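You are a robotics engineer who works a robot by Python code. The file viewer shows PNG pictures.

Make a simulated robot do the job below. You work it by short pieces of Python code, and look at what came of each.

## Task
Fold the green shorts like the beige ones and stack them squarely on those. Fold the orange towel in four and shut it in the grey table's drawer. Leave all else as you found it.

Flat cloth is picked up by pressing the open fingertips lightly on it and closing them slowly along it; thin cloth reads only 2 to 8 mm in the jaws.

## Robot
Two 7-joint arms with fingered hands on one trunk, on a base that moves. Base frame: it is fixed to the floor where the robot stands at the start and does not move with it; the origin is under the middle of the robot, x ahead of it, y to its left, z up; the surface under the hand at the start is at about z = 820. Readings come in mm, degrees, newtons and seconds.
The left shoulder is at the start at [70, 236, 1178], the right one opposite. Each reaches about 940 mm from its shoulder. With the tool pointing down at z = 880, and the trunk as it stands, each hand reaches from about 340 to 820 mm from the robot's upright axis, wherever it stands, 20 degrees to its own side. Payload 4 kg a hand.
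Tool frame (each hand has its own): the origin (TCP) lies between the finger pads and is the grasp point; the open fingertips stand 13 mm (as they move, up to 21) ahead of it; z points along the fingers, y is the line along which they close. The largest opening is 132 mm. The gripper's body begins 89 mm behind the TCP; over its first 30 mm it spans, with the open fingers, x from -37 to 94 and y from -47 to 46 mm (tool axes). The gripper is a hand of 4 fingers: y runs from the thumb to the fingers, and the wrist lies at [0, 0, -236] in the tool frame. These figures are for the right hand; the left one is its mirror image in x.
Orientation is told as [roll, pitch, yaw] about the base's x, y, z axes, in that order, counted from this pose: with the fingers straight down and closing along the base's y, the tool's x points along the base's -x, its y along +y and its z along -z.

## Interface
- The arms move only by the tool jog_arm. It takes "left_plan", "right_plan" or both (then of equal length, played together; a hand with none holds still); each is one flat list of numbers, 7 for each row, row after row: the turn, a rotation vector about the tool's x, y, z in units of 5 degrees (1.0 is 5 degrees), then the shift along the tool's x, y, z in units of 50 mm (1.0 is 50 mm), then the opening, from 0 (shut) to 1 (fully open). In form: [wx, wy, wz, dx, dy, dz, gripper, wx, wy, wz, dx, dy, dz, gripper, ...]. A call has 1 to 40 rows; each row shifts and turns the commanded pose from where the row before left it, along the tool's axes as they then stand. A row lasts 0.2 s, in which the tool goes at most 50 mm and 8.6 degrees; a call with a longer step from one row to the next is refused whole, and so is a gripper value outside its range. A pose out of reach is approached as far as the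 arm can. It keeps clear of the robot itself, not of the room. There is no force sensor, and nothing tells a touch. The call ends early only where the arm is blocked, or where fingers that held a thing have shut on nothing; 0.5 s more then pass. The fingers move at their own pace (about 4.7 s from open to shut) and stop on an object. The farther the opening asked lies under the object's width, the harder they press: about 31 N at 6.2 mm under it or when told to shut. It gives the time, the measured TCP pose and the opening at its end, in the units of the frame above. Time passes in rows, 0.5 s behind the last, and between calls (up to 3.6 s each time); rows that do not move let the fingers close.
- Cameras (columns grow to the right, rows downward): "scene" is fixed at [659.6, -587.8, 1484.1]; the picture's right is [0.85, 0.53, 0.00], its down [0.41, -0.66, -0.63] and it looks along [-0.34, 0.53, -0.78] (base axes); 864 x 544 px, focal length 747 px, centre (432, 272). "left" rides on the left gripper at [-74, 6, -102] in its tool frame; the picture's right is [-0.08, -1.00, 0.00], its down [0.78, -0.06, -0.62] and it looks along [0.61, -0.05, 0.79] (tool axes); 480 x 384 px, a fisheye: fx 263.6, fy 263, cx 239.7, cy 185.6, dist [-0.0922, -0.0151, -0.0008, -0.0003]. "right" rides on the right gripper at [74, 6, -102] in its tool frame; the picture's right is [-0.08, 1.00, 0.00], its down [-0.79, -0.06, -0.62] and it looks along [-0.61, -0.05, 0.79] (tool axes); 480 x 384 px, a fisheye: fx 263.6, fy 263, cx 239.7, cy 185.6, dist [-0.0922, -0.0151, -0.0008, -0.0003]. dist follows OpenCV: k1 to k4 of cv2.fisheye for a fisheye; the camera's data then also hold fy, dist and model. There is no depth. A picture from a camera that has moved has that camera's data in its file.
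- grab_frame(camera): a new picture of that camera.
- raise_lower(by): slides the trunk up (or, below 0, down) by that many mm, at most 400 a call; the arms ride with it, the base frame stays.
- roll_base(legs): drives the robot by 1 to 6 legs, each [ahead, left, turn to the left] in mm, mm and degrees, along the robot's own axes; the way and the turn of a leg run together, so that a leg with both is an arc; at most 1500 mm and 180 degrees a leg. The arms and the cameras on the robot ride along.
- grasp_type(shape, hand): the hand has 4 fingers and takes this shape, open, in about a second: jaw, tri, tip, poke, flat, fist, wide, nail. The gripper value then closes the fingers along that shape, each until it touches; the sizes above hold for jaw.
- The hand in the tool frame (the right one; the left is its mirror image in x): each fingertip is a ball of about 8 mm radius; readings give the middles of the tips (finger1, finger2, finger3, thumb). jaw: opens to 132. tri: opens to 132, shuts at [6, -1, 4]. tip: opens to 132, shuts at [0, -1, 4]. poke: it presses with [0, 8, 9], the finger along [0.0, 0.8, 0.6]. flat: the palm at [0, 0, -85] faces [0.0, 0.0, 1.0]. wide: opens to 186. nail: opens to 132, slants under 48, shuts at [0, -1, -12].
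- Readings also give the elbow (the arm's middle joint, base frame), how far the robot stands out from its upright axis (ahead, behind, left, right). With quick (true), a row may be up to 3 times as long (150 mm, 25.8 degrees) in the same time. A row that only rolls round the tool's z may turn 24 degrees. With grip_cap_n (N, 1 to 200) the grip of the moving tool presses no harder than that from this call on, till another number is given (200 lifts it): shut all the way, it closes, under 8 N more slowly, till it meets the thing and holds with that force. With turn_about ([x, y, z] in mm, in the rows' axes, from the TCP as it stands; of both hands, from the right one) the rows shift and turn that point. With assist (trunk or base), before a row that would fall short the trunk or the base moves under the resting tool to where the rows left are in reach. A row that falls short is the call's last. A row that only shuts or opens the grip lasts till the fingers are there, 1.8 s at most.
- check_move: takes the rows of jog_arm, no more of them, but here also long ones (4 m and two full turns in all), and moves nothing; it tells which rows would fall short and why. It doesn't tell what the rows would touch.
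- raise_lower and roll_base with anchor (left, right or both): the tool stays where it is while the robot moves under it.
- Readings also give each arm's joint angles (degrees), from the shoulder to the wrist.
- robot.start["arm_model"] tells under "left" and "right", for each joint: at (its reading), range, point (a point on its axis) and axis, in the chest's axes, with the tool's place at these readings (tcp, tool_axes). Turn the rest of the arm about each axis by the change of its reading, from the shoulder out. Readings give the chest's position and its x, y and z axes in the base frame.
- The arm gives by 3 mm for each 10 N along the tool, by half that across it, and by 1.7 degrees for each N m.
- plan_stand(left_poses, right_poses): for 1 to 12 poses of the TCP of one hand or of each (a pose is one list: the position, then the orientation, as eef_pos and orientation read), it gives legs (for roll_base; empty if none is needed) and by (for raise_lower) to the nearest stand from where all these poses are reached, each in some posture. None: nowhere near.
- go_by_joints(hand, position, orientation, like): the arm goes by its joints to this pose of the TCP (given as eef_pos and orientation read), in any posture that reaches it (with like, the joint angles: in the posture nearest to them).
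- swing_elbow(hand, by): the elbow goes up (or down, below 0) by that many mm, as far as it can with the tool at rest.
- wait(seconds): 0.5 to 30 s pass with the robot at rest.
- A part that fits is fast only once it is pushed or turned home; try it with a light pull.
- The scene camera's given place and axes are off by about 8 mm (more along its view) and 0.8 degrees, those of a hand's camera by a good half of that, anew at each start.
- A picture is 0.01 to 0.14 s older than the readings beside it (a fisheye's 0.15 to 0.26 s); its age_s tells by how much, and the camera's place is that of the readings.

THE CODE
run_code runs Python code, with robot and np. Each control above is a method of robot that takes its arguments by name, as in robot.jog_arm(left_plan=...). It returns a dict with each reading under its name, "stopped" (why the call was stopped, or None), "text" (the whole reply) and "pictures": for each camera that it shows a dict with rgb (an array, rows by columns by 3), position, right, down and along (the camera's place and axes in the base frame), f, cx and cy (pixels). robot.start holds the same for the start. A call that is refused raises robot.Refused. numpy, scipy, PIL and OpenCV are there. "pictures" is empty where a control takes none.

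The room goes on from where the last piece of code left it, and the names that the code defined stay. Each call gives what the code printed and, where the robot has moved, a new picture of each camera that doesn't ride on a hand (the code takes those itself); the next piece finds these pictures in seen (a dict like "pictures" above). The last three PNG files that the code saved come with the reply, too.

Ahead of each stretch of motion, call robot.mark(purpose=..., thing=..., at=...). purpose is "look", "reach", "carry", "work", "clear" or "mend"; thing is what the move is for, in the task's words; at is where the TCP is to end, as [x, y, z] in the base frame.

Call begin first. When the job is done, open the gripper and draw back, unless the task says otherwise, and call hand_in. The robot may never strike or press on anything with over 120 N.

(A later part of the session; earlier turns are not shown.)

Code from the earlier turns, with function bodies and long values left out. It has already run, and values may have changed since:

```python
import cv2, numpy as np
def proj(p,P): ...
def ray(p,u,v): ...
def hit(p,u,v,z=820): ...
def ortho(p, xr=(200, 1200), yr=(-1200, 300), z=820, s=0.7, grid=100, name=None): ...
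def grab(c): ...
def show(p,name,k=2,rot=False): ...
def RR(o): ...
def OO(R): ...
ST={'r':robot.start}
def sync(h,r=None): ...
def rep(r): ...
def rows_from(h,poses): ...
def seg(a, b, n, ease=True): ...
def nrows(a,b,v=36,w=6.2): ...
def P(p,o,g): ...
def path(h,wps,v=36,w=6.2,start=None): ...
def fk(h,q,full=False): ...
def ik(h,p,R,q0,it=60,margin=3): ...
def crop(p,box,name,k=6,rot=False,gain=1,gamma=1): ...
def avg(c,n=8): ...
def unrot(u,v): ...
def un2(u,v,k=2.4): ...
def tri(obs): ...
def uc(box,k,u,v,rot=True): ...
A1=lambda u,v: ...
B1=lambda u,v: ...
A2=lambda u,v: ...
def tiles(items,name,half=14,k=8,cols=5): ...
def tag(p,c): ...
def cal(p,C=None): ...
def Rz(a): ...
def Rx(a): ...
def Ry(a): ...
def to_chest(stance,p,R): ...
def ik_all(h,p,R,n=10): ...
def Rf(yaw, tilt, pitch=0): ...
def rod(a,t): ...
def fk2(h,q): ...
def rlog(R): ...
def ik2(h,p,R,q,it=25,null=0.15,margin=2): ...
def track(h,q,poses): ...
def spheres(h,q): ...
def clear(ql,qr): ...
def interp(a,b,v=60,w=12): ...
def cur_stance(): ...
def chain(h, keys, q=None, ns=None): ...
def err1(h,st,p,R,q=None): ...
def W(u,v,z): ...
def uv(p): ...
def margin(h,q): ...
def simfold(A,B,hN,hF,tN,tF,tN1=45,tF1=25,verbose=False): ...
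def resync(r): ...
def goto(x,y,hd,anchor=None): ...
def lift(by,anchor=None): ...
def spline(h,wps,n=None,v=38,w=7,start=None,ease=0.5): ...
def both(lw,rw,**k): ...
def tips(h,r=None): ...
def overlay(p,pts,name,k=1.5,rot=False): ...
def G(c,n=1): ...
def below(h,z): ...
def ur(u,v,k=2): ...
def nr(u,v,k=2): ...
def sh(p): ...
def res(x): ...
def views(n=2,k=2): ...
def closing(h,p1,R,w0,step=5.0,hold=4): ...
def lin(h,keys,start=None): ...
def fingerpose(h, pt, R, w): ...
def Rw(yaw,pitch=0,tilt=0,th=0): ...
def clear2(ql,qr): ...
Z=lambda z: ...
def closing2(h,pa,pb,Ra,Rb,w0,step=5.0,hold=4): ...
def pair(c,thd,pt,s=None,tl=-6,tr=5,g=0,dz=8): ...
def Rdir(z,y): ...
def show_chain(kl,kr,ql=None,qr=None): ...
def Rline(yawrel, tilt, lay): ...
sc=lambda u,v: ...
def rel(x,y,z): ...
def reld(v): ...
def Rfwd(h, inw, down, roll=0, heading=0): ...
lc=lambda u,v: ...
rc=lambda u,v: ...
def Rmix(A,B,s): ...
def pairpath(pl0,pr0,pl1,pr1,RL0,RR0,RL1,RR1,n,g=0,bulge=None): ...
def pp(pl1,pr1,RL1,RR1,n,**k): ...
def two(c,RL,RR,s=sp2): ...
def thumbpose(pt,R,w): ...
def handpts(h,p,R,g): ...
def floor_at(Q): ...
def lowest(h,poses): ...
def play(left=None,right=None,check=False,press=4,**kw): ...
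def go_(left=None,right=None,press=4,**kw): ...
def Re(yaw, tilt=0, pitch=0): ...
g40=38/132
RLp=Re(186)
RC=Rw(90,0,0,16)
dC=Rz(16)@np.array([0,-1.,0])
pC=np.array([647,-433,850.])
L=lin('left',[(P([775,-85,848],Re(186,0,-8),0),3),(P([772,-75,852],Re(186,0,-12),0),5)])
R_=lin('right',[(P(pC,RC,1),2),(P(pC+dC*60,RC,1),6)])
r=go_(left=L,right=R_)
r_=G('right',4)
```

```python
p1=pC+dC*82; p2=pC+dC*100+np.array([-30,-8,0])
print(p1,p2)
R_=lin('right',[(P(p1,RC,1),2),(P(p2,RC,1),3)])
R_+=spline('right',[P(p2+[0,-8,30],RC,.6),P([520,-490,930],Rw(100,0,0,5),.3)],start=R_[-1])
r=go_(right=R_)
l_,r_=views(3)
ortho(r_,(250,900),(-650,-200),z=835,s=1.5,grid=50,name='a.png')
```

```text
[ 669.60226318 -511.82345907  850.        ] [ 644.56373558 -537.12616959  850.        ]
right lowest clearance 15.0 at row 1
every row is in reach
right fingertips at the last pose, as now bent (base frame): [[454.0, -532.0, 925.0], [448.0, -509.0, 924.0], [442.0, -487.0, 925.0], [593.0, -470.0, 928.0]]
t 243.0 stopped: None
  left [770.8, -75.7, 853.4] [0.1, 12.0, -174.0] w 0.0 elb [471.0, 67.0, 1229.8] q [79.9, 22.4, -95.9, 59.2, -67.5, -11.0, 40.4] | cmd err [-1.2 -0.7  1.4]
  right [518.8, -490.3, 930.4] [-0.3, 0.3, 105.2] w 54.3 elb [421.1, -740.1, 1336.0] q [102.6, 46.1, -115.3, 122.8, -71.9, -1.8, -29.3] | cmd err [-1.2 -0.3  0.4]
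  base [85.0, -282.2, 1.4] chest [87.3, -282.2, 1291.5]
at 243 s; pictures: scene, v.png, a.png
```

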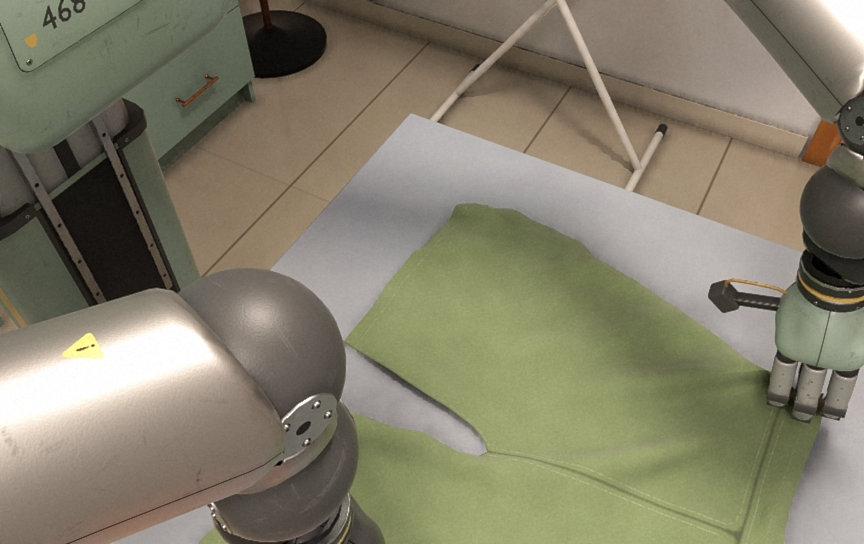

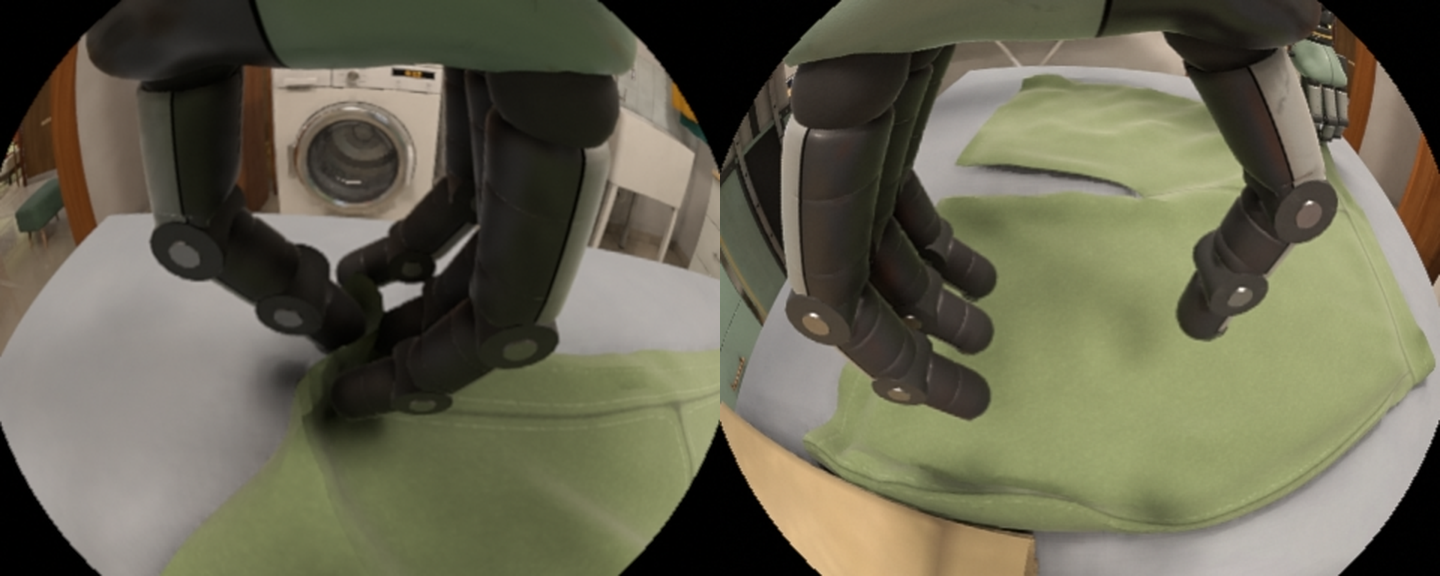

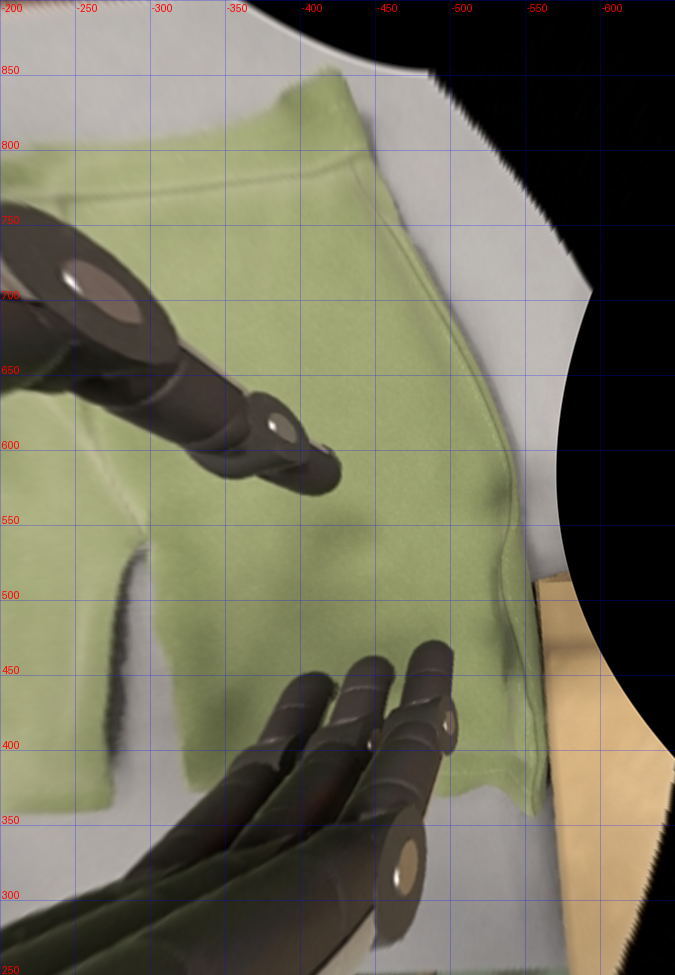

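```python
s_=G('scene',2)
for q in [(660,128),(630,188),(432,120),(476,67)]: print(q,hit(s_,*q,20).round())
S1=cur_stance()
for S2,S3 in [((60,80,-35,1290),(60,-345,-35,1290)),((60,80,-35,1290),(70,-330,-25,1290)),((60,80,-35,1290),(70,-330,-20,1250))]:
    print(S2,S3)
    RL0=Re(186,0,-12)
    kl=[(S1,[772,-75,853],RL0),(S2,[772,-75,853],RL0),(S2,[772,-75,853],RL0),(S2,[760,-40,930],Re(184,0,-20)),(S2,[755,-70,1000],Re(184,5,-25)),(S3,[755,-70,1000],Re(184,5,-25)),(S3,[758,-230,960],Re(184,25,-22)),(S3,[762,-325,852],Re(186,40,-20))]
    kr=[(S1,[480,-400,930],Re(140)),(S2,[380,-20,900],Re(175)),(S2,[372,-10,840],Re(180)),(S2,[360,20,980],Re(180,0,-5)),(S2,[352,-50,1110],Re(180,10,-15)),(S3,[352,-50,1110],Re(180,10,-15)),(S3,[355,-300,1030],Re(180,35,-10)),(S3,[362,-450,855],Re(183,50,-5))]
    show_chain(kl,kr)
```

```text
(660, 128) [ 309. 1277.   20.]
(630, 188) [334. 988.  20.]
(432, 120) [-291.  940.   20.]
(476, 67) [-313. 1245.   20.]
(60, 80, -35, 1290) (60, -345, -35, 1290)
  L [ 80.  21. -96.  57. -67. -10.  40.] 0 0  R [ 102.   31. -114.  126.  -69.   -2.  -47.] 0 0 (283, (8, 11))
  L [ 78.  27. -93.  58. -74. -15.  70.] 0 0  R [ 100.  -11. -112.  108.  -64.    2.  -93.] 0 0 (95, (2, 9))
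  L [ 79.  27. -94.  58. -73. -15.  71.] 0 0  R [  92.  -14. -118.  103.  -62.   -4. -100.] 0 0 (106, (2, 9))
  L [ 86.  38. -95.  82. -80. -22.  82.] 0 0  R [ 108.  -13. -101.  117.  -70.    4.  -85.] 0 0 (82, (1, 9))
  L [ 103.   27. -112.   82.  -82.  -11.   94.] 0 0  R [120.  16. -90. 135. -63.  11. -90.] 0 0 (154, (8, 17))
  L [ 107.   98. -105.  111.  -81.  -24.   51.] 2 0  R [168. -21. -86. 110. -16.  22. -47.] 132 132 (-83, (0, 14))
  L [ 113.   45. -138.   97.  -82.  -10.   92.] 0 0  R [ 101.    1. -100.  125.  -40.   -5.  -95.] 98 0 (135, (0, 13))
  L [  87.   11. -145.   51.  -82.   10.   89.] 6 6  R [  77.   25. -117.  105.  -27.   18. -143.] 0 0 (202, (9, 17))
(60, 80, -35, 1290) (70, -330, -25, 1290)
  L [ 80.  21. -96.  57. -67. -10.  40.] 0 0  R [ 102.   31. -114.  126.  -69.   -2.  -47.] 0 0 (283, (8, 11))
  L [ 78.  27. -93.  58. -74. -15.  70.] 0 0  R [ 100.  -11. -112.  108.  -64.    2.  -93.] 0 0 (95, (2, 9))
  L [ 79.  27. -94.  58. -73. -15.  71.] 0 0  R [  92.  -14. -118.  103.  -62.   -4. -100.] 0 0 (106, (2, 9))
  L [ 86.  38. -95.  82. -80. -22.  82.] 0 0  R [ 108.  -13. -101.  117.  -70.    4.  -85.] 0 0 (82, (1, 9))
  L [ 103.   27. -112.   82.  -82.  -11.   94.] 0 0  R [120.  16. -90. 135. -63.  11. -90.] 0 0 (154, (8, 17))
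  L [ 114.   78. -118.  109.  -75.  -21.   59.] 0 0  R [168. -21. -92. 111. -16.  23. -41.] 103 103 (-50, (0, 13))
  L [ 107.   28. -131.   88.  -82.   -6.   90.] 0 0  R [ 105.   11. -105.  135.  -37.  -10.  -89.] 63 0 (172, (1, 14))
  L [  84.   -4. -145.   39.  -82.   12.   83.] 23 23  R [  77.   40. -119.  113.  -24.   14. -144.] 1 0 (194, (9, 17))
(60, 80, -35, 1290) (70, -330, -20, 1250)
  L [ 80.  21. -96.  57. -67. -10.  40.] 0 0  R [ 102.   31. -114.  126.  -69.   -2.  -47.] 0 0 (283, (8, 11))
  L [ 78.  27. -93.  58. -74. -15.  70.] 0 0  R [ 100.  -11. -112.  108.  -64.    2.  -93.] 0 0 (95, (2, 9))
  L [ 79.  27. -94.  58. -73. -15.  71.] 0 0  R [  92.  -14. -118.  103.  -62.   -4. -100.] 0 0 (106, (2, 9))
  L [ 86.  38. -95.  82. -80. -22.  82.] 0 0  R [ 108.  -13. -101.  117.  -70.    4.  -85.] 0 0 (82, (1, 9))
  L [ 103.   27. -112.   82.  -82.  -11.   94.] 0 0  R [120.  16. -90. 135. -63.  11. -90.] 0 0 (154, (8, 17))
  L [ 118.   68. -118.  106.  -77.  -15.   60.] 0 0  R [167. -21. -94. 105. -20.  31. -41.] 76 76 (-39, (1, 14))
  L [ 111.   21. -132.   84.  -82.   -1.   87.] 0 0  R [ 118.   15. -108.  139.  -30.   -6.  -79.] 32 0 (161, (1, 14))
  L [  90.   -8. -145.   43.  -82.   13.   83.] 33 33  R [  85.   47. -124.  122.  -21.   12. -139.] 1 0 (188, (9, 17))
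at 243 s; pictures: none, as the robot has not moved
```

```python
S2=(60,80,-35,1290)
RL0=Re(186,0,-12)
kl0=[(S1,[772,-75,853],RL0),(S2,[772,-75,853],RL0),(S2,[772,-75,853],RL0),(S2,[758,-30,960],Re(184,0,-20))]
kr0=[(S1,[480,-400,930],Re(140)),(S2,[380,-20,900],Re(175)),(S2,[372,-10,840],Re(180)),(S2,[356,15,1060],Re(180,0,-8))]
ql,qr=show_chain(kl0,kr0)
for S3 in [(60,-345,-35,1290),(50,-320,-32,1290),(40,-345,-38,1290)]:
  for F,RF,N,RN in [([755,-200,995],Re(184,0,-28),[355,-290,1085],Re(180,20,-12)),([755,-210,990],Re(184,5,-30),[358,-320,1060],Re(180,28,-10))]:
    print(S3,F,N)
    kl=[(S2,[755,-110,1005],Re(184,0,-25)),(S2,F,RF),(S3,F,RF),(S3,[760,-285,920],Re(185,25,-24)),(S3,[762,-320,852],Re(186,40,-22))]
    kr=[(S2,[352,-130,1120],Re(180,10,-12)),(S2,N,RN),(S3,N,RN),(S3,[360,-410,950],Re(182,42,-8)),(S3,[362,-450,855],Re(183,50,-5))]
    show_chain(kl,kr,ql,qr)
```

```text
L [ 80.  21. -96.  57. -67. -10.  40.] 0 0  R [ 102.   31. -114.  126.  -69.   -2.  -47.] 0 0 (283, (8, 11))
  L [ 78.  27. -93.  58. -74. -15.  70.] 0 0  R [ 100.  -11. -112.  108.  -64.    2.  -93.] 0 0 (95, (2, 9))
  L [ 79.  27. -94.  58. -73. -15.  71.] 0 0  R [  92.  -14. -118.  103.  -62.   -4. -100.] 0 0 (106, (2, 9))
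  L [ 91.  40. -97.  86. -82. -19.  84.] 0 0  R [119.  -8. -92. 122. -70.  12. -82.] 0 0 (94, (1, 11))
(60, -345, -35, 1290) [755, -200, 995] [355, -290, 1085]
  L [  99.   26. -105.   78.  -81.  -15.   91.] 0 0  R [ 122.   28.  -96.  133.  -63.   18. -104.] 0 0 (159, (9, 17))
  L [  98.    9. -110.   58.  -77.  -12.   88.] 0 0  R [ 115.   52. -107.  119.  -63.   25. -143.] 0 0 (172, (9, 17))
  L [ 111.   83. -115.  116.  -76.  -26.   70.] 0 0  R [116. -10. -88. 122. -55.   4. -78.] 0 0 (61, (0, 13))
  L [ 103.   37. -132.   89.  -82.  -11.   97.] 0 0  R [  87.   22. -109.  121.  -34.    5. -125.] 0 0 (198, (11, 17))
  L [  87.   11. -145.   53.  -82.    8.   92.] 4 4  R [  75.   26. -114.  105.  -30.   18. -144.] 0 0 (197, (9, 17))
(60, -345, -35, 1290) [755, -210, 990] [358, -320, 1060]
  L [  99.   26. -105.   78.  -81.  -15.   91.] 0 0  R [ 122.   28.  -96.  133.  -63.   18. -104.] 0 0 (159, (9, 17))
  L [  96.    0. -114.   45.  -80.  -10.   86.] 0 0  R [ 111.   52. -110.  109.  -61.   33. -154.] 0 0 (169, (9, 17))
  L [ 114.   76. -122.  116.  -79.  -29.   79.] 0 0  R [104.   0. -92. 125. -52.   0. -89.] 0 0 (121, (0, 13))
  L [ 102.   37. -132.   89.  -82.  -11.   97.] 0 0  R [  84.   23. -105.  121.  -38.    4. -127.] 0 0 (198, (11, 17))
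  L [  87.   11. -145.   53.  -82.    8.   92.] 4 4  R [  73.   26. -111.  104.  -33.   17. -145.] 0 0 (197, (9, 17))
(50, -320, -32, 1290) [755, -200, 995] [355, -290, 1085]
  L [  99.   26. -105.   78.  -81.  -15.   91.] 0 0  R [ 122.   28.  -96.  133.  -63.   18. -104.] 0 0 (159, (9, 17))
  L [  98.    9. -110.   58.  -77.  -12.   88.] 0 0  R [ 115.   52. -107.  119.  -63.   25. -143.] 0 0 (172, (9, 17))
  L [ 109.   72. -116.  112.  -74.  -24.   73.] 0 0  R [115.  -4. -90. 125. -56.   4. -79.] 0 0 (99, (0, 13))
  L [ 100.   28. -130.   79.  -82.   -9.   94.] 0 0  R [  87.   29. -108.  121.  -36.    6. -128.] 0 0 (198, (11, 17))
  L [  84.    4. -145.   42.  -82.   10.   86.] 15 15  R [  75.   31. -113.  104.  -31.   20. -146.] 0 0 (191, (9, 17))
(50, -320, -32, 1290) [755, -210, 990] [358, -320, 1060]
  L [  99.   26. -105.   78.  -81.  -15.   91.] 0 0  R [ 122.   28.  -96.  133.  -63.   18. -104.] 0 0 (159, (9, 17))
  L [  96.    0. -114.   45.  -80.  -10.   86.] 0 0  R [ 111.   52. -110.  109.  -61.   33. -154.] 0 0 (169, (9, 17))
  L [ 111.   65. -121.  111.  -76.  -26.   82.] 0 0  R [104.   7. -93. 127. -52.   1. -91.] 0 0 (158, (0, 14))
  L [ 100.   28. -130.   79.  -82.   -9.   94.] 0 0  R [  84.   30. -105.  121.  -39.    6. -129.] 0 0 (198, (11, 17))
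  L [  84.    4. -145.   42.  -82.   10.   86.] 15 15  R [  73.   32. -110.  104.  -34.   19. -147.] 0 0 (191, (9, 17))
(40, -345, -38, 1290) [755, -200, 995] [355, -290, 1085]
  L [  99.   26. -105.   78.  -81.  -15.   91.] 0 0  R [ 122.   28.  -96.  133.  -63.   18. -104.] 0 0 (159, (9, 17))
  L [  98.    9. -110.   58.  -77.  -12.   88.] 0 0  R [ 115.   52. -107.  119.  -63.   25. -143.] 0 0 (172, (9, 17))
  L [ 111.   87. -114.  114.  -76.  -26.   66.] 1 0  R [115. -13. -89. 117. -55.   6. -84.] 0 0 (58, (0, 13))
  L [ 102.   41. -132.   87.  -82.  -12.   94.] 0 0  R [  88.   17. -109.  115.  -34.    9. -126.] 0 0 (198, (11, 17))
  L [  86.   14. -145.   50.  -82.    8.   89.] 1 1  R [  77.   19. -115.   99.  -30.   22. -143.] 0 0 (198, (9, 17))
(40, -345, -38, 1290) [755, -210, 990] [358, -320, 1060]
  L [  99.   26. -105.   78.  -81.  -15.   91.] 0 0  R [ 122.   28.  -96.  133.  -63.   18. -104.] 0 0 (159, (9, 17))
  L [  96.    0. -114.   45.  -80.  -10.   86.] 0 0  R [ 111.   52. -110.  109.  -61.   33. -154.] 0 0 (169, (9, 17))
  L [ 114.   80. -121.  114.  -79.  -29.   75.] 0 0  R [104.  -3. -92. 120. -52.   3. -94.] 0 0 (117, (0, 13))
  L [ 102.   41. -132.   87.  -82.  -13.   94.] 0 0  R [  85.   18. -106.  115.  -38.    8. -128.] 0 0 (198, (11, 17))
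  L [  86.   14. -145.   50.  -82.    8.   89.] 1 1  R [  75.   20. -112.   98.  -33.   21. -145.] 0 0 (198, (9, 17))
at 243 s; pictures: none, as the robot has not moved
```

```python
robot.mark(purpose='reach',thing='left hem corner of the green shorts',at=[375,-20,900])
def ride(p,R,Sto,Sfrom=None):
    # pose that becomes (p,R) when the base goes from Sfrom to Sto
    b=Sfrom or ST['r']['robot x, y, heading']; A=Rz(b[2]-Sto[2])
    return np.array([b[0],b[1],0])+A@(np.asarray(p,float)-[Sto[0],Sto[1],0]),A@R
p,R=ride([378,-20,900],Re(175),(60,80,-35)); print(p)
pl=spline('right',[P([450,-340,925],Re(158),g40),P(p,R,g40)])
r=go_(right=pl)
if r is not None and not r['stopped']:
    goto(60,80,-35,anchor='left')
    l_,r_=views(3); s_=G('scene',3)
```

```text
[ 400.29811622 -173.9821738   900.        ]
right lowest clearance 65.0 at row 17
every row is in reach
right fingertips at the last pose, as now bent (base frame): [[434.0, -186.0, 895.0], [414.0, -198.0, 895.0], [394.0, -210.0, 895.0], [382.0, -145.0, 896.0]]
t 247.9 stopped: None
  left [770.4, -74.5, 852.7] [0.2, 12.0, -174.0] w 0.0 elb [470.9, 66.9, 1229.0] q [79.9, 22.5, -95.8, 59.4, -67.6, -11.0, 40.5] | cmd err [-1.6  0.5  0.7]
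  right [399.4, -174.0, 900.0] [-0.1, 0.2, -148.5] w 38.5 elb [489.8, -417.1, 1327.8] q [98.3, -10.3, -110.7, 108.9, -66.4, 0.3, -92.3] | cmd err [-0.9 -0.   0. ]
  base [85.0, -282.2, 1.4] chest [87.3, -280.5, 1290.2]
t 255.6 stopped: None
  left [770.3, -80.1, 852.6] [0.1, 11.9, -174.0] w 0.0 elb [585.0, 164.8, 1220.0] q [77.1, 29.0, -89.4, 59.7, -75.1, -18.3, 70.1] | cmd err [0. 0. 0.]
  right [376.5, -25.4, 900.4] [-0.1, 0.2, 175.0] w 38.5 elb [304.9, -275.2, 1328.0] q [98.3, -10.2, -110.7, 108.9, -66.4, 0.3, -92.3] | cmd err [0. 0. 0.]
  base [56.3, 77.1, -35.1] chest [62.1, 74.8, 1290.3]
at 256 s; pictures: scene, v.png
```

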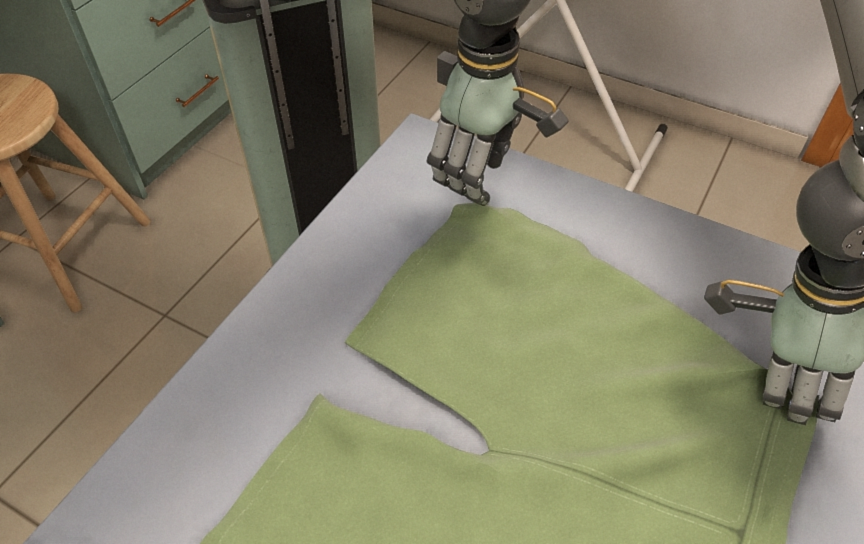

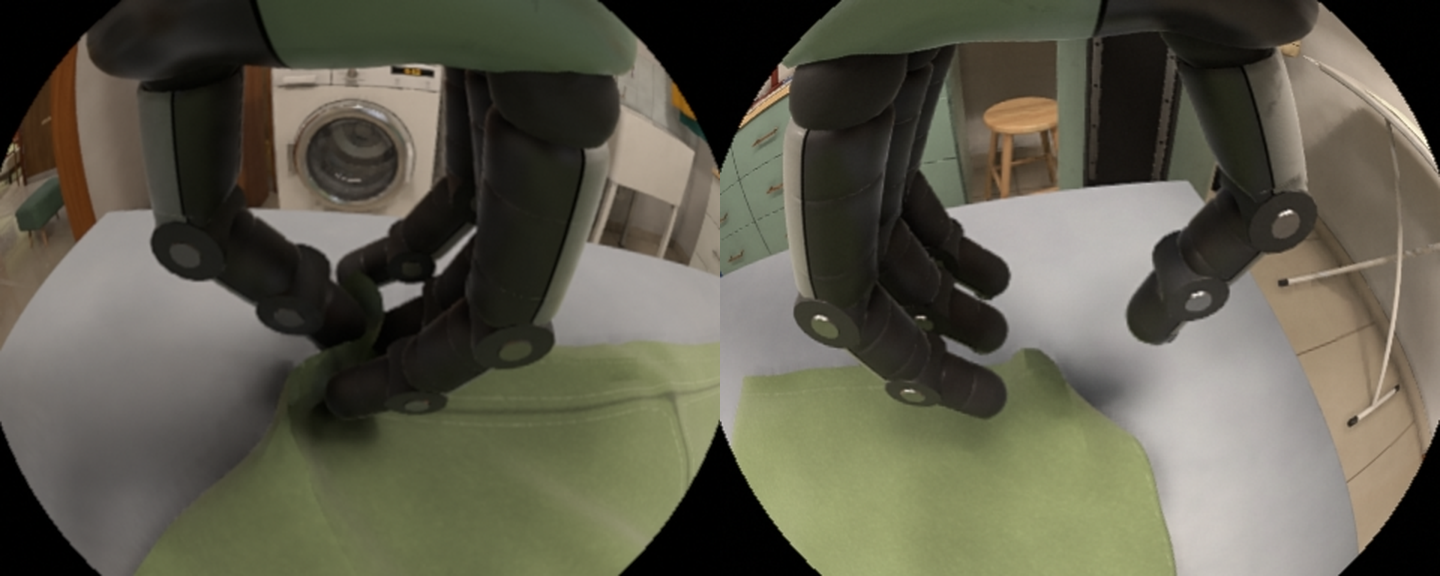

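```python
br=(170,70,310,180); crop(r_,br,'a.png',8,True,gamma=0.8)
bs=(420,180,540,260); crop(s_,bs,'b.png',9,gamma=0.8)
ortho(r_,(280,500),(-130,80),z=828,s=4,grid=25,name='o.png')
```

```text
at 256 s; pictures: a.png, b.png, o.png
```

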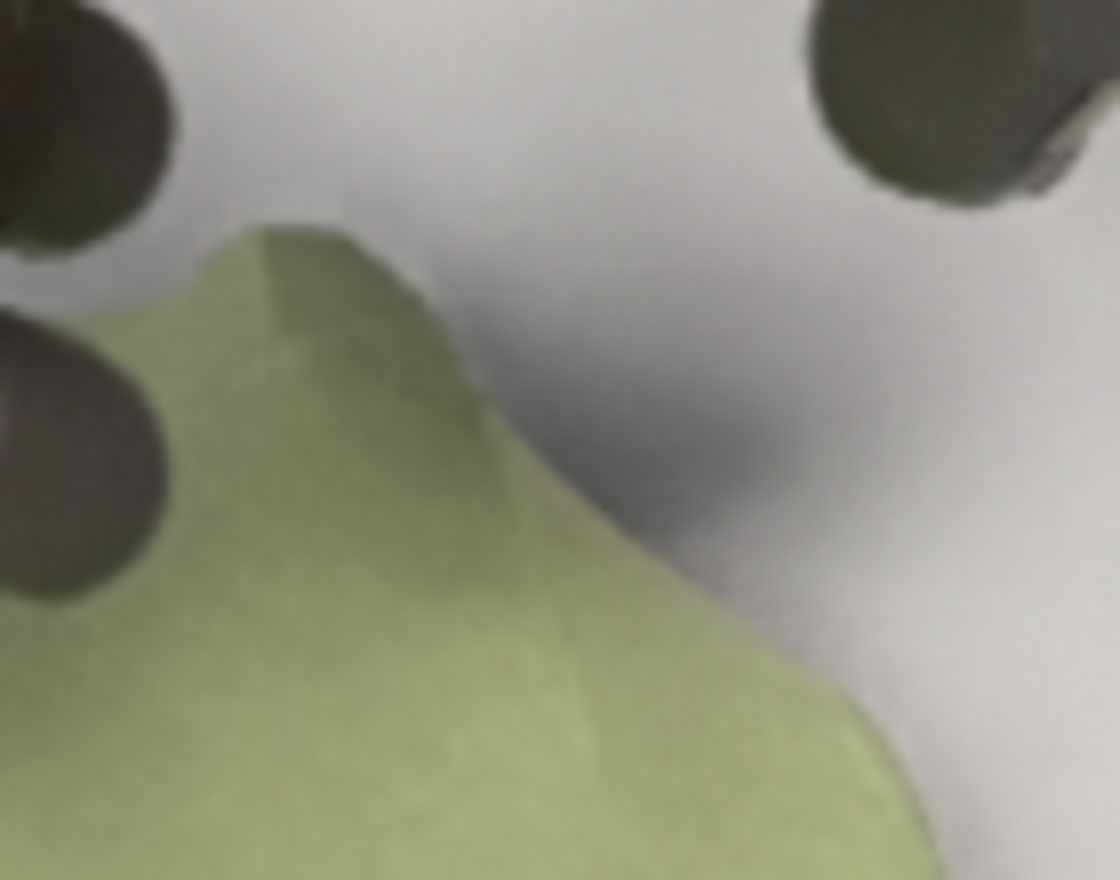

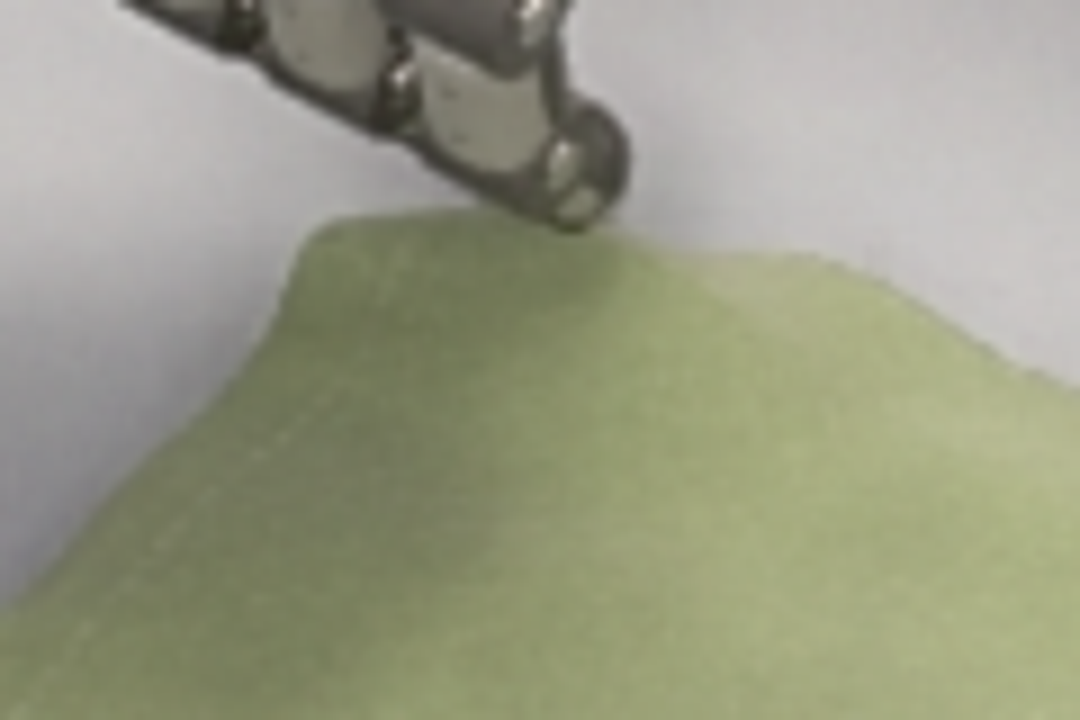

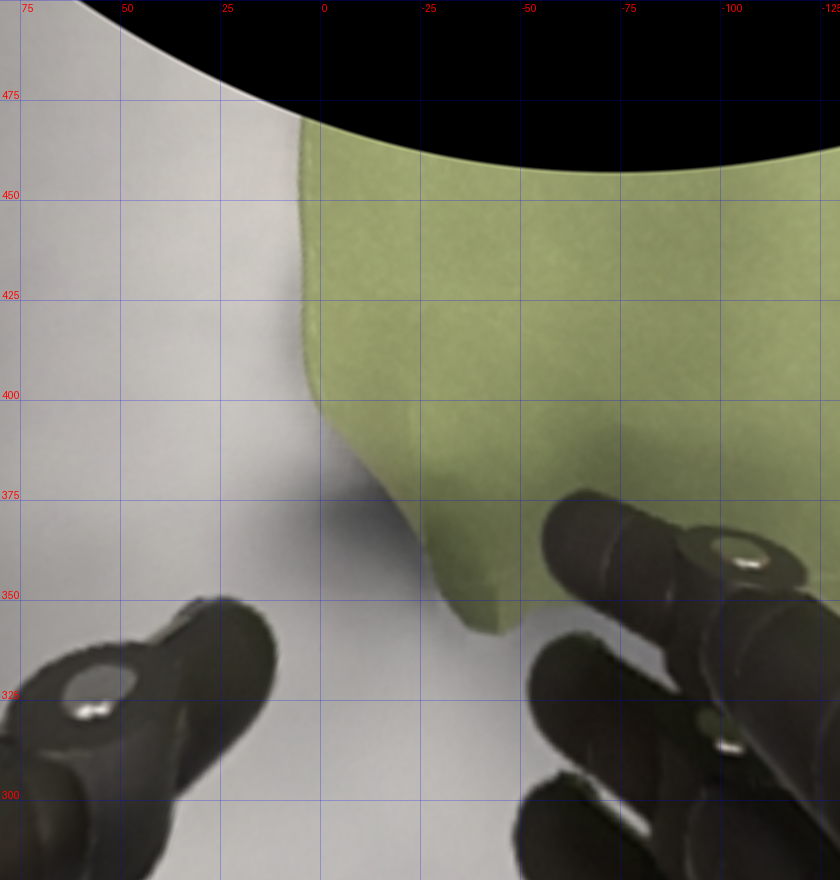

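```python
print(tri([(r_,uc(br,8,265,230)),(s_,uc(bs,9,325,222,False))]))
print(tri([(r_,uc(br,8,860,710)),(s_,uc(bs,9,815,255,False))]))
print(tri([(r_,uc(br,8,500,425)),(s_,uc(bs,9,560,212,False))]))
print(tri([(r_,uc(br,8,170,300)),(s_,uc(bs,9,255,350,False))]))
print(r_['position'])
overlay(s_,tips('right'),'a.png',1.5)
```

```text
(array([357.6, -42.7, 855.1]), [0.3, 0.3])
(array([405.9,  -2.1, 842.8]), [3.6, 3.6])
(array([382. , -27.1, 859. ]), [2.0, 2.0])
(array([353.3, -52.8, 837.5]), [0.1, 0.1])
[444.78849556 -34.86474348 999.8987456 ]
at 256 s; pictures: a.png
```

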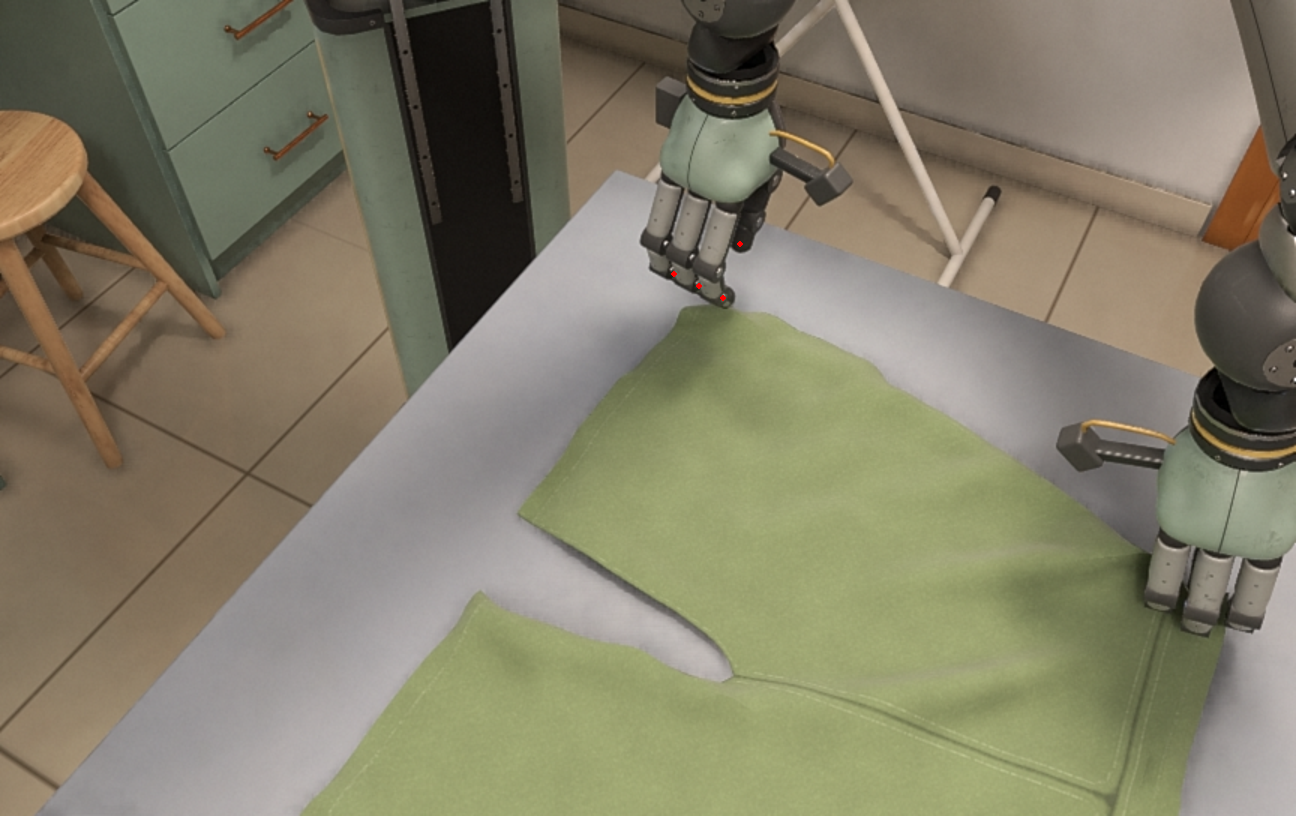

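```python
RN0=Re(180,-3); pN=np.array([410,-7,842.])
robot.mark(purpose='reach',thing='left hem corner of the green shorts',at=[410,-22,842])
pl=spline('right',[P(pN+[-6,-2,30],RN0,g40),P(pN+Z(8),RN0,g40),P(pN,RN0,g40)],v=14,ease=0.8)
r=go_(right=pl); print(r['right_fingertips'])
r_=G('right',3); crop(r_,(100,40,380,260),'a.png',4,True,gamma=0.8)
```

```text
right lowest clearance 6.0 at row 6
every row is in reach
right fingertips at the last pose, as now bent (base frame): [[433.0, -35.0, 838.0], [410.0, -35.0, 838.0], [387.0, -35.0, 838.0], [410.0, 20.0, 838.0]]
t 257.3 stopped: None
  left [770.3, -80.4, 852.8] [0.1, 11.9, -174.0] w 0.0 elb [585.0, 165.0, 1217.9] q [77.1, 29.1, -88.9, 59.9, -75.5, -18.5, 70.1] | cmd err [ 0.  -0.3  0.2]
  right [410.0, -7.4, 841.7] [3.0, -0.2, 179.8] w 38.5 elb [320.0, -227.8, 1280.1] q [90.9, -18.7, -115.5, 93.3, -67.3, -1.3, -103.3] | cmd err [ 0.  -0.4 -0.3]
  base [56.3, 77.0, -35.0] chest [62.1, 74.5, 1288.3]
[[22.5, 26.5, 4.9], [0.2, 26.5, 6.0], [-22.2, 27.0, 5.6], [0.3, -28.5, 3.4]]
at 257 s; pictures: scene, a.png
```

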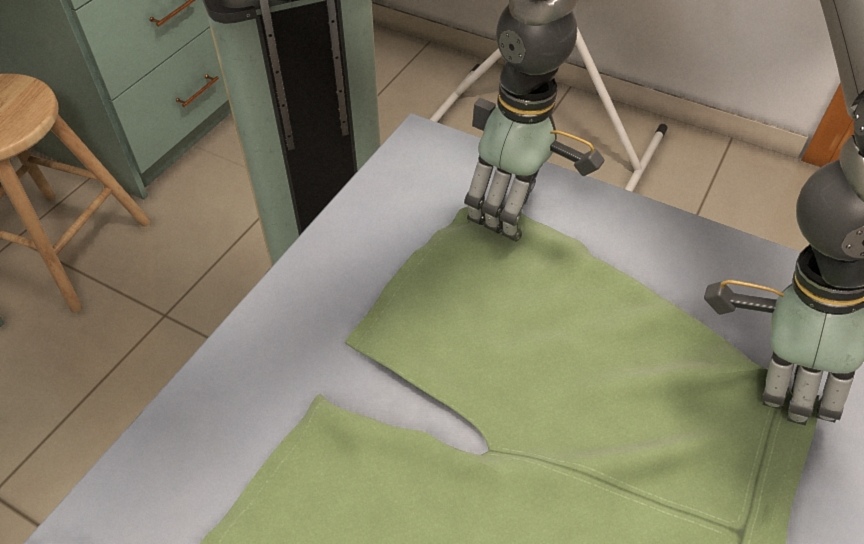

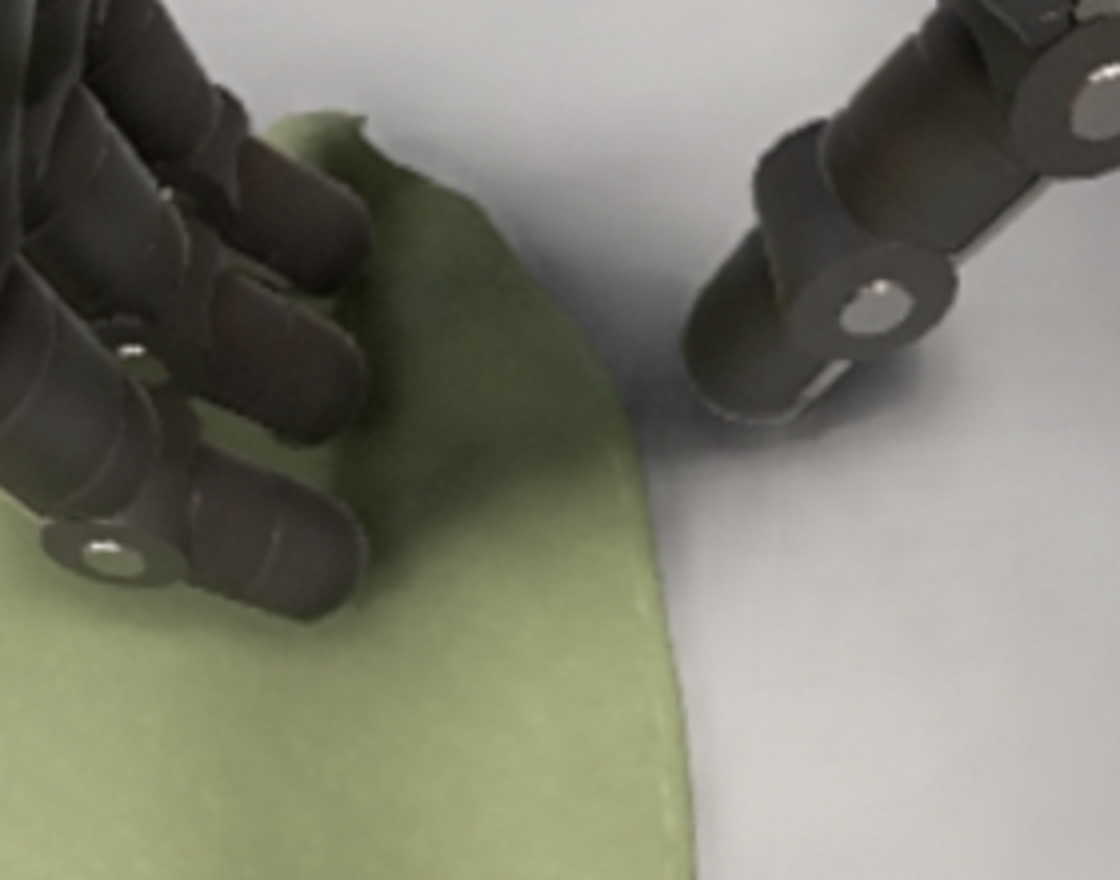

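```python
r=play(right=lin('right',[(P(pN+[0,-2,-3.5],RN0,g40),2)]),quiet=True); print(r['right_eef_pos'],r['right_fingertips'])
r=play(right=closing('right',pN+[0,-17,-3.5],RN0,38,hold=5)); print(r['right_fingertips'])
r_=G('right',3); crop(r_,(100,40,380,260),'a.png',4,True,gamma=0.7)
```

```text
[410.0, -9.4, 840.1] [[23.1, 26.3, 5.1], [0.3, 25.5, 5.4], [-23.3, 25.3, 5.0], [0.3, -28.5, 3.4]]
t 260.9 stopped: None
  left [770.2, -80.1, 852.6] [0.1, 11.9, -174.0] w 0.0 elb [585.0, 165.0, 1217.9] q [77.1, 29.0, -88.9, 59.8, -75.4, -18.5, 70.1] | cmd err [-0.1  0.   0. ]
  right [410.8, -24.5, 841.1] [3.2, -0.1, 179.8] w 0.0 elb [317.0, -241.9, 1282.0] q [91.3, -16.3, -116.1, 94.5, -66.6, -1.7, -104.3] | cmd err [ 0.8 -0.5  2.6]
  base [56.3, 77.1, -35.0] chest [61.6, 74.7, 1288.3]
[[22.5, 2.7, 5.3], [-0.2, 8.7, 6.1], [-23.0, -1.4, 3.8], [0.1, -9.5, 3.2]]
at 261 s; pictures: scene, a.png
```

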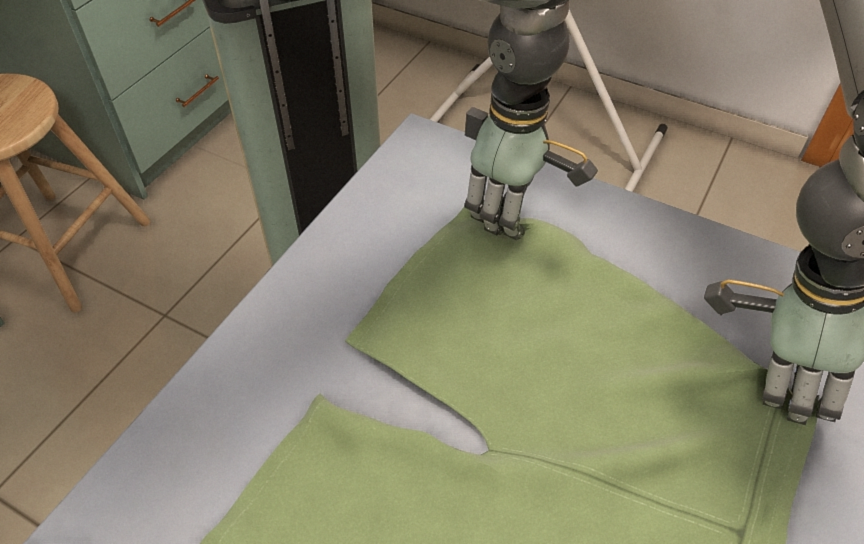

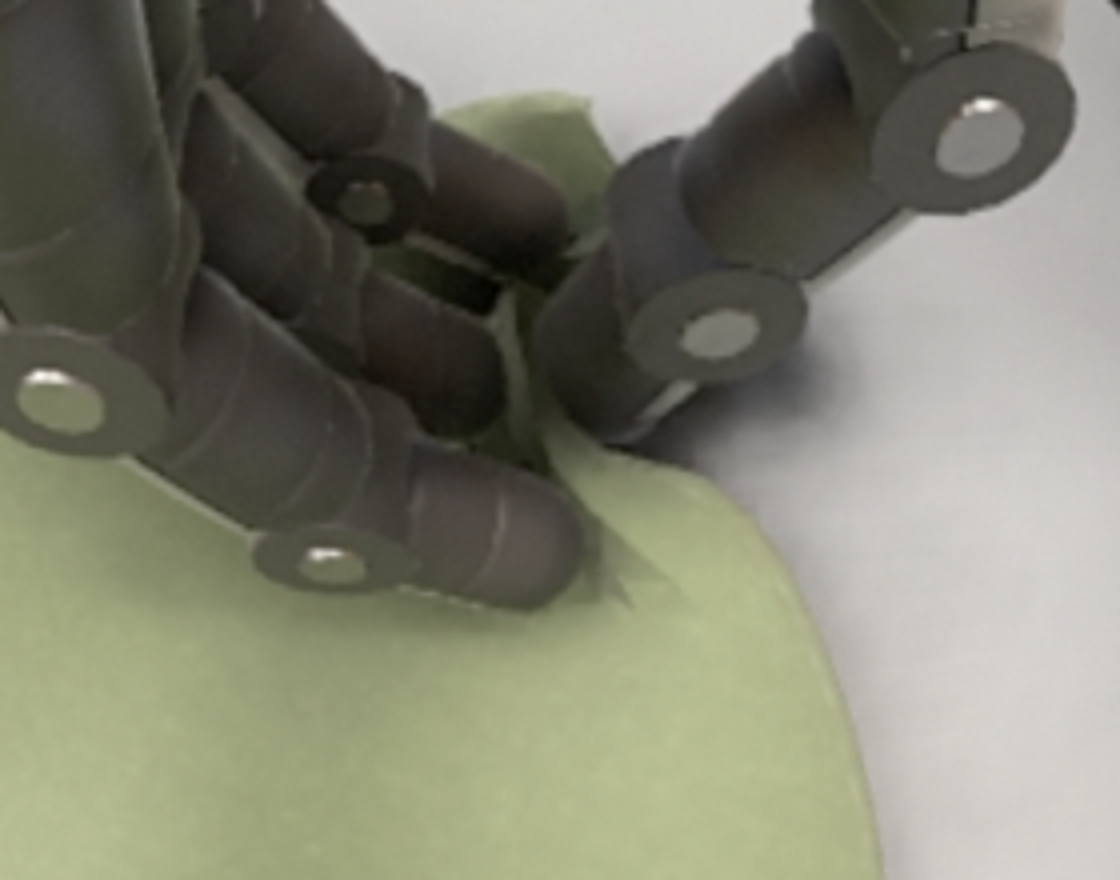

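```python
robot.mark(purpose='work',thing='fold the green shorts lengthwise',at=[395,-10,1050])
lw=[P([765,-55,890],Re(185,-3,-15),0),P([752,-28,975],Re(184,-3,-22),0)]
rw=[P([407,-8,905],Re(180,-3,-3),0),P([400,-8,1045],Re(180,0,-8),0)]
pl=both(lw,rw,v=22); print(len(pl['left']),[round(np.linalg.norm(a[0]-b[0])) for a,b in zip(pl['left'],pl['right'])])
r=go_(**pl)
l_,r_=views(2); s_=G('scene',3)
ortho(s_,(150,1000),(-600,200),z=824,s=1.1,grid=50,name='o.png')
```

```text
10 [364, 363, 362, 361, 360, 359, 359, 359, 359, 359]
left lowest clearance 19.5 at row 1
right lowest clearance 16.0 at row 1
every row is in reach
left fingertips at the last pose, as now bent (base frame): [[731.0, -32.0, 963.0], [754.0, -42.0, 970.0], [773.0, -27.0, 981.0], [752.0, -24.0, 973.0]]
right fingertips at the last pose, as now bent (base frame): [[423.0, -11.0, 1043.0], [400.0, -17.0, 1039.0], [377.0, -7.0, 1038.0], [400.0, 1.0, 1041.0]]
t 264.1 stopped: None
  left [750.6, -28.9, 975.5] [3.2, 22.0, -175.9] w 0.0 elb [593.9, 253.0, 1334.9] q [101.7, 43.6, -110.5, 96.4, -73.9, -15.2, 90.4] | cmd err [-1.4 -0.9  0.5]
  right [399.9, -8.7, 1044.9] [0.0, 8.2, 179.9] w 0.0 elb [274.9, -270.0, 1437.0] q [116.1, -7.7, -96.3, 115.4, -69.7, 10.6, -89.8] | cmd err [-0.1 -0.7 -0.1]
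  base [56.3, 77.0, -35.0] chest [61.8, 74.5, 1290.0]
at 264 s; pictures: scene, v.png, o.png
```

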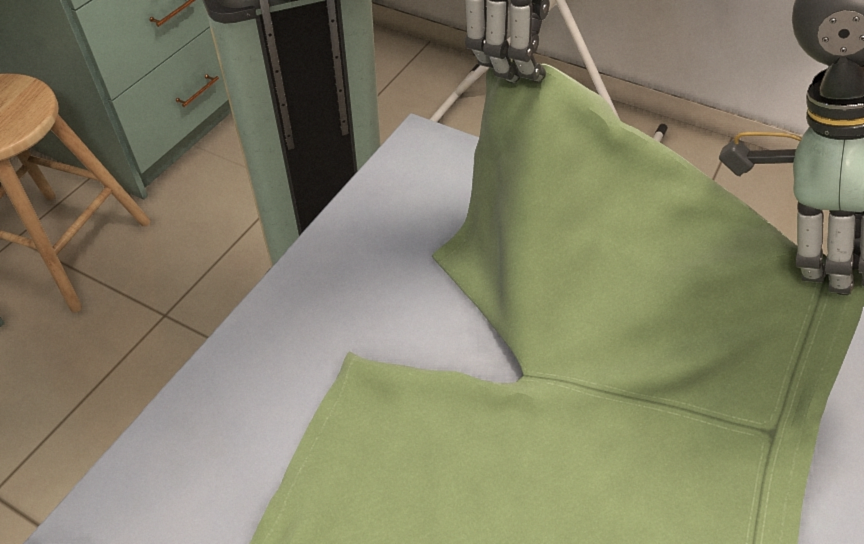

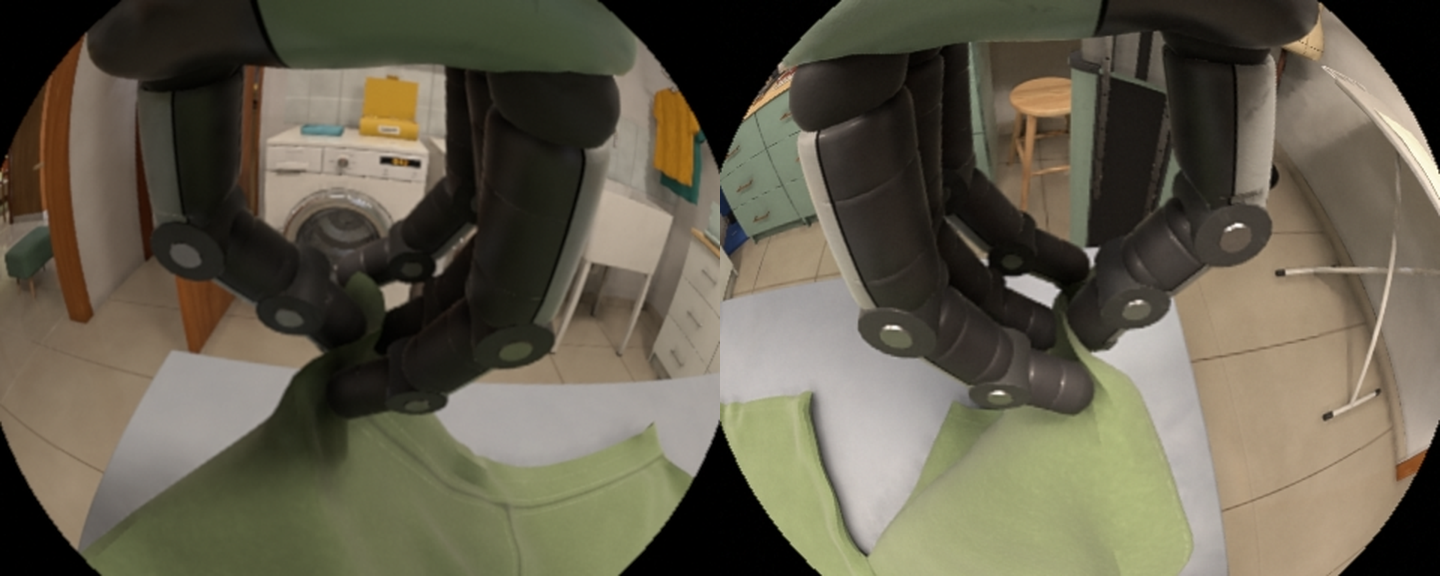

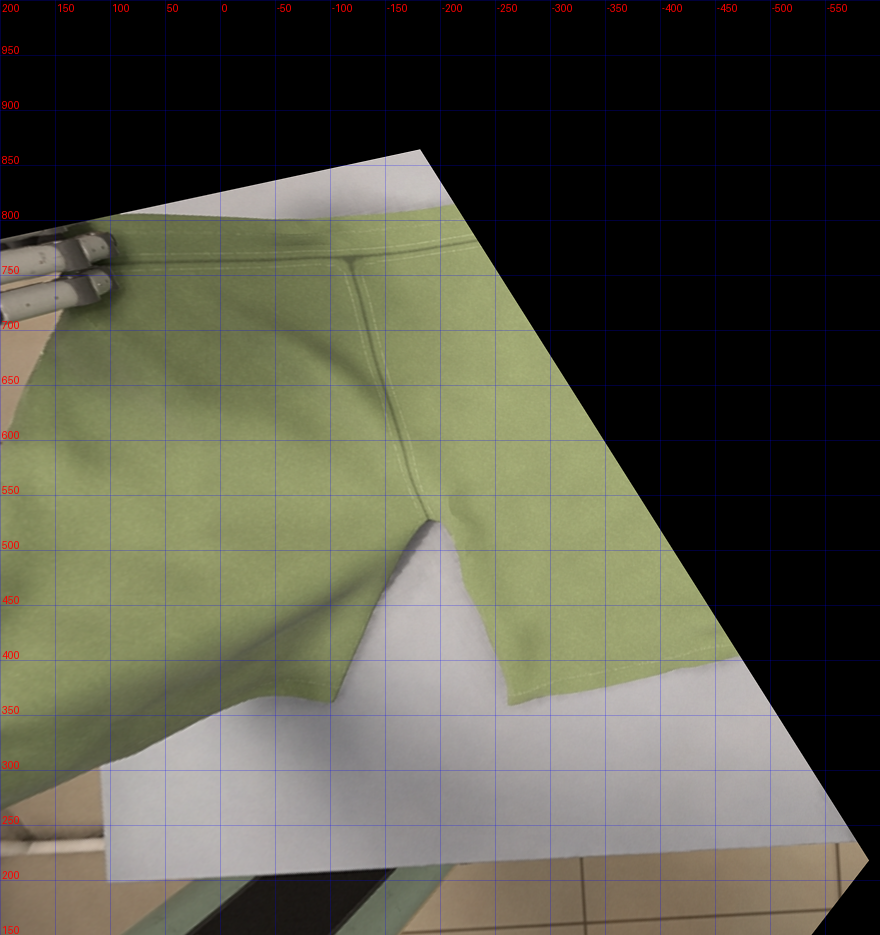

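```python
S2=cur_stance()
for N,RN in [([485,95,1045],Re(180,20,-8)),([490,110,1030],Re(180,28,-5)),([490,110,1030],Re(170,35,-5))]:
    kl=[(S2,[750,-29,975],Re(184,-3,-22)),(S2,[755,-35,968],Re(184,-3,-15))]
    kr=[(S2,[470,20,1050],Re(180,10,-8)),(S2,N,RN)]
    show_chain(kl,kr)
```

```text
L [ 101.   43. -111.   95.  -74.  -15.   90.] 0 0  R [ 113.   -7. -100.  102.  -60.   15. -102.] 0 0 (51, (11, 17))
  L [ 100.   41. -110.   88.  -73.   -6.   85.] 0 0  R [ 108.  -12.  -98.   96.  -54.   14. -102.] 0 0 (88, (11, 17))
  L [ 101.   43. -111.   95.  -74.  -15.   90.] 0 0  R [ 113.   -7. -100.  102.  -60.   15. -102.] 0 0 (51, (11, 17))
  L [ 100.   41. -110.   88.  -73.   -6.   85.] 0 0  R [ 102.  -10.  -99.   93.  -49.   16. -106.] 0 0 (80, (8, 11))
  L [ 101.   43. -111.   95.  -74.  -15.   90.] 0 0  R [ 113.   -7. -100.  102.  -60.   15. -102.] 0 0 (51, (11, 17))
  L [ 100.   41. -110.   88.  -73.   -6.   85.] 0 0  R [ 97.  -4. -98. 100. -45.   7. -99.] 0 0 (92, (11, 17))
at 264 s; pictures: none, as the robot has not moved
```

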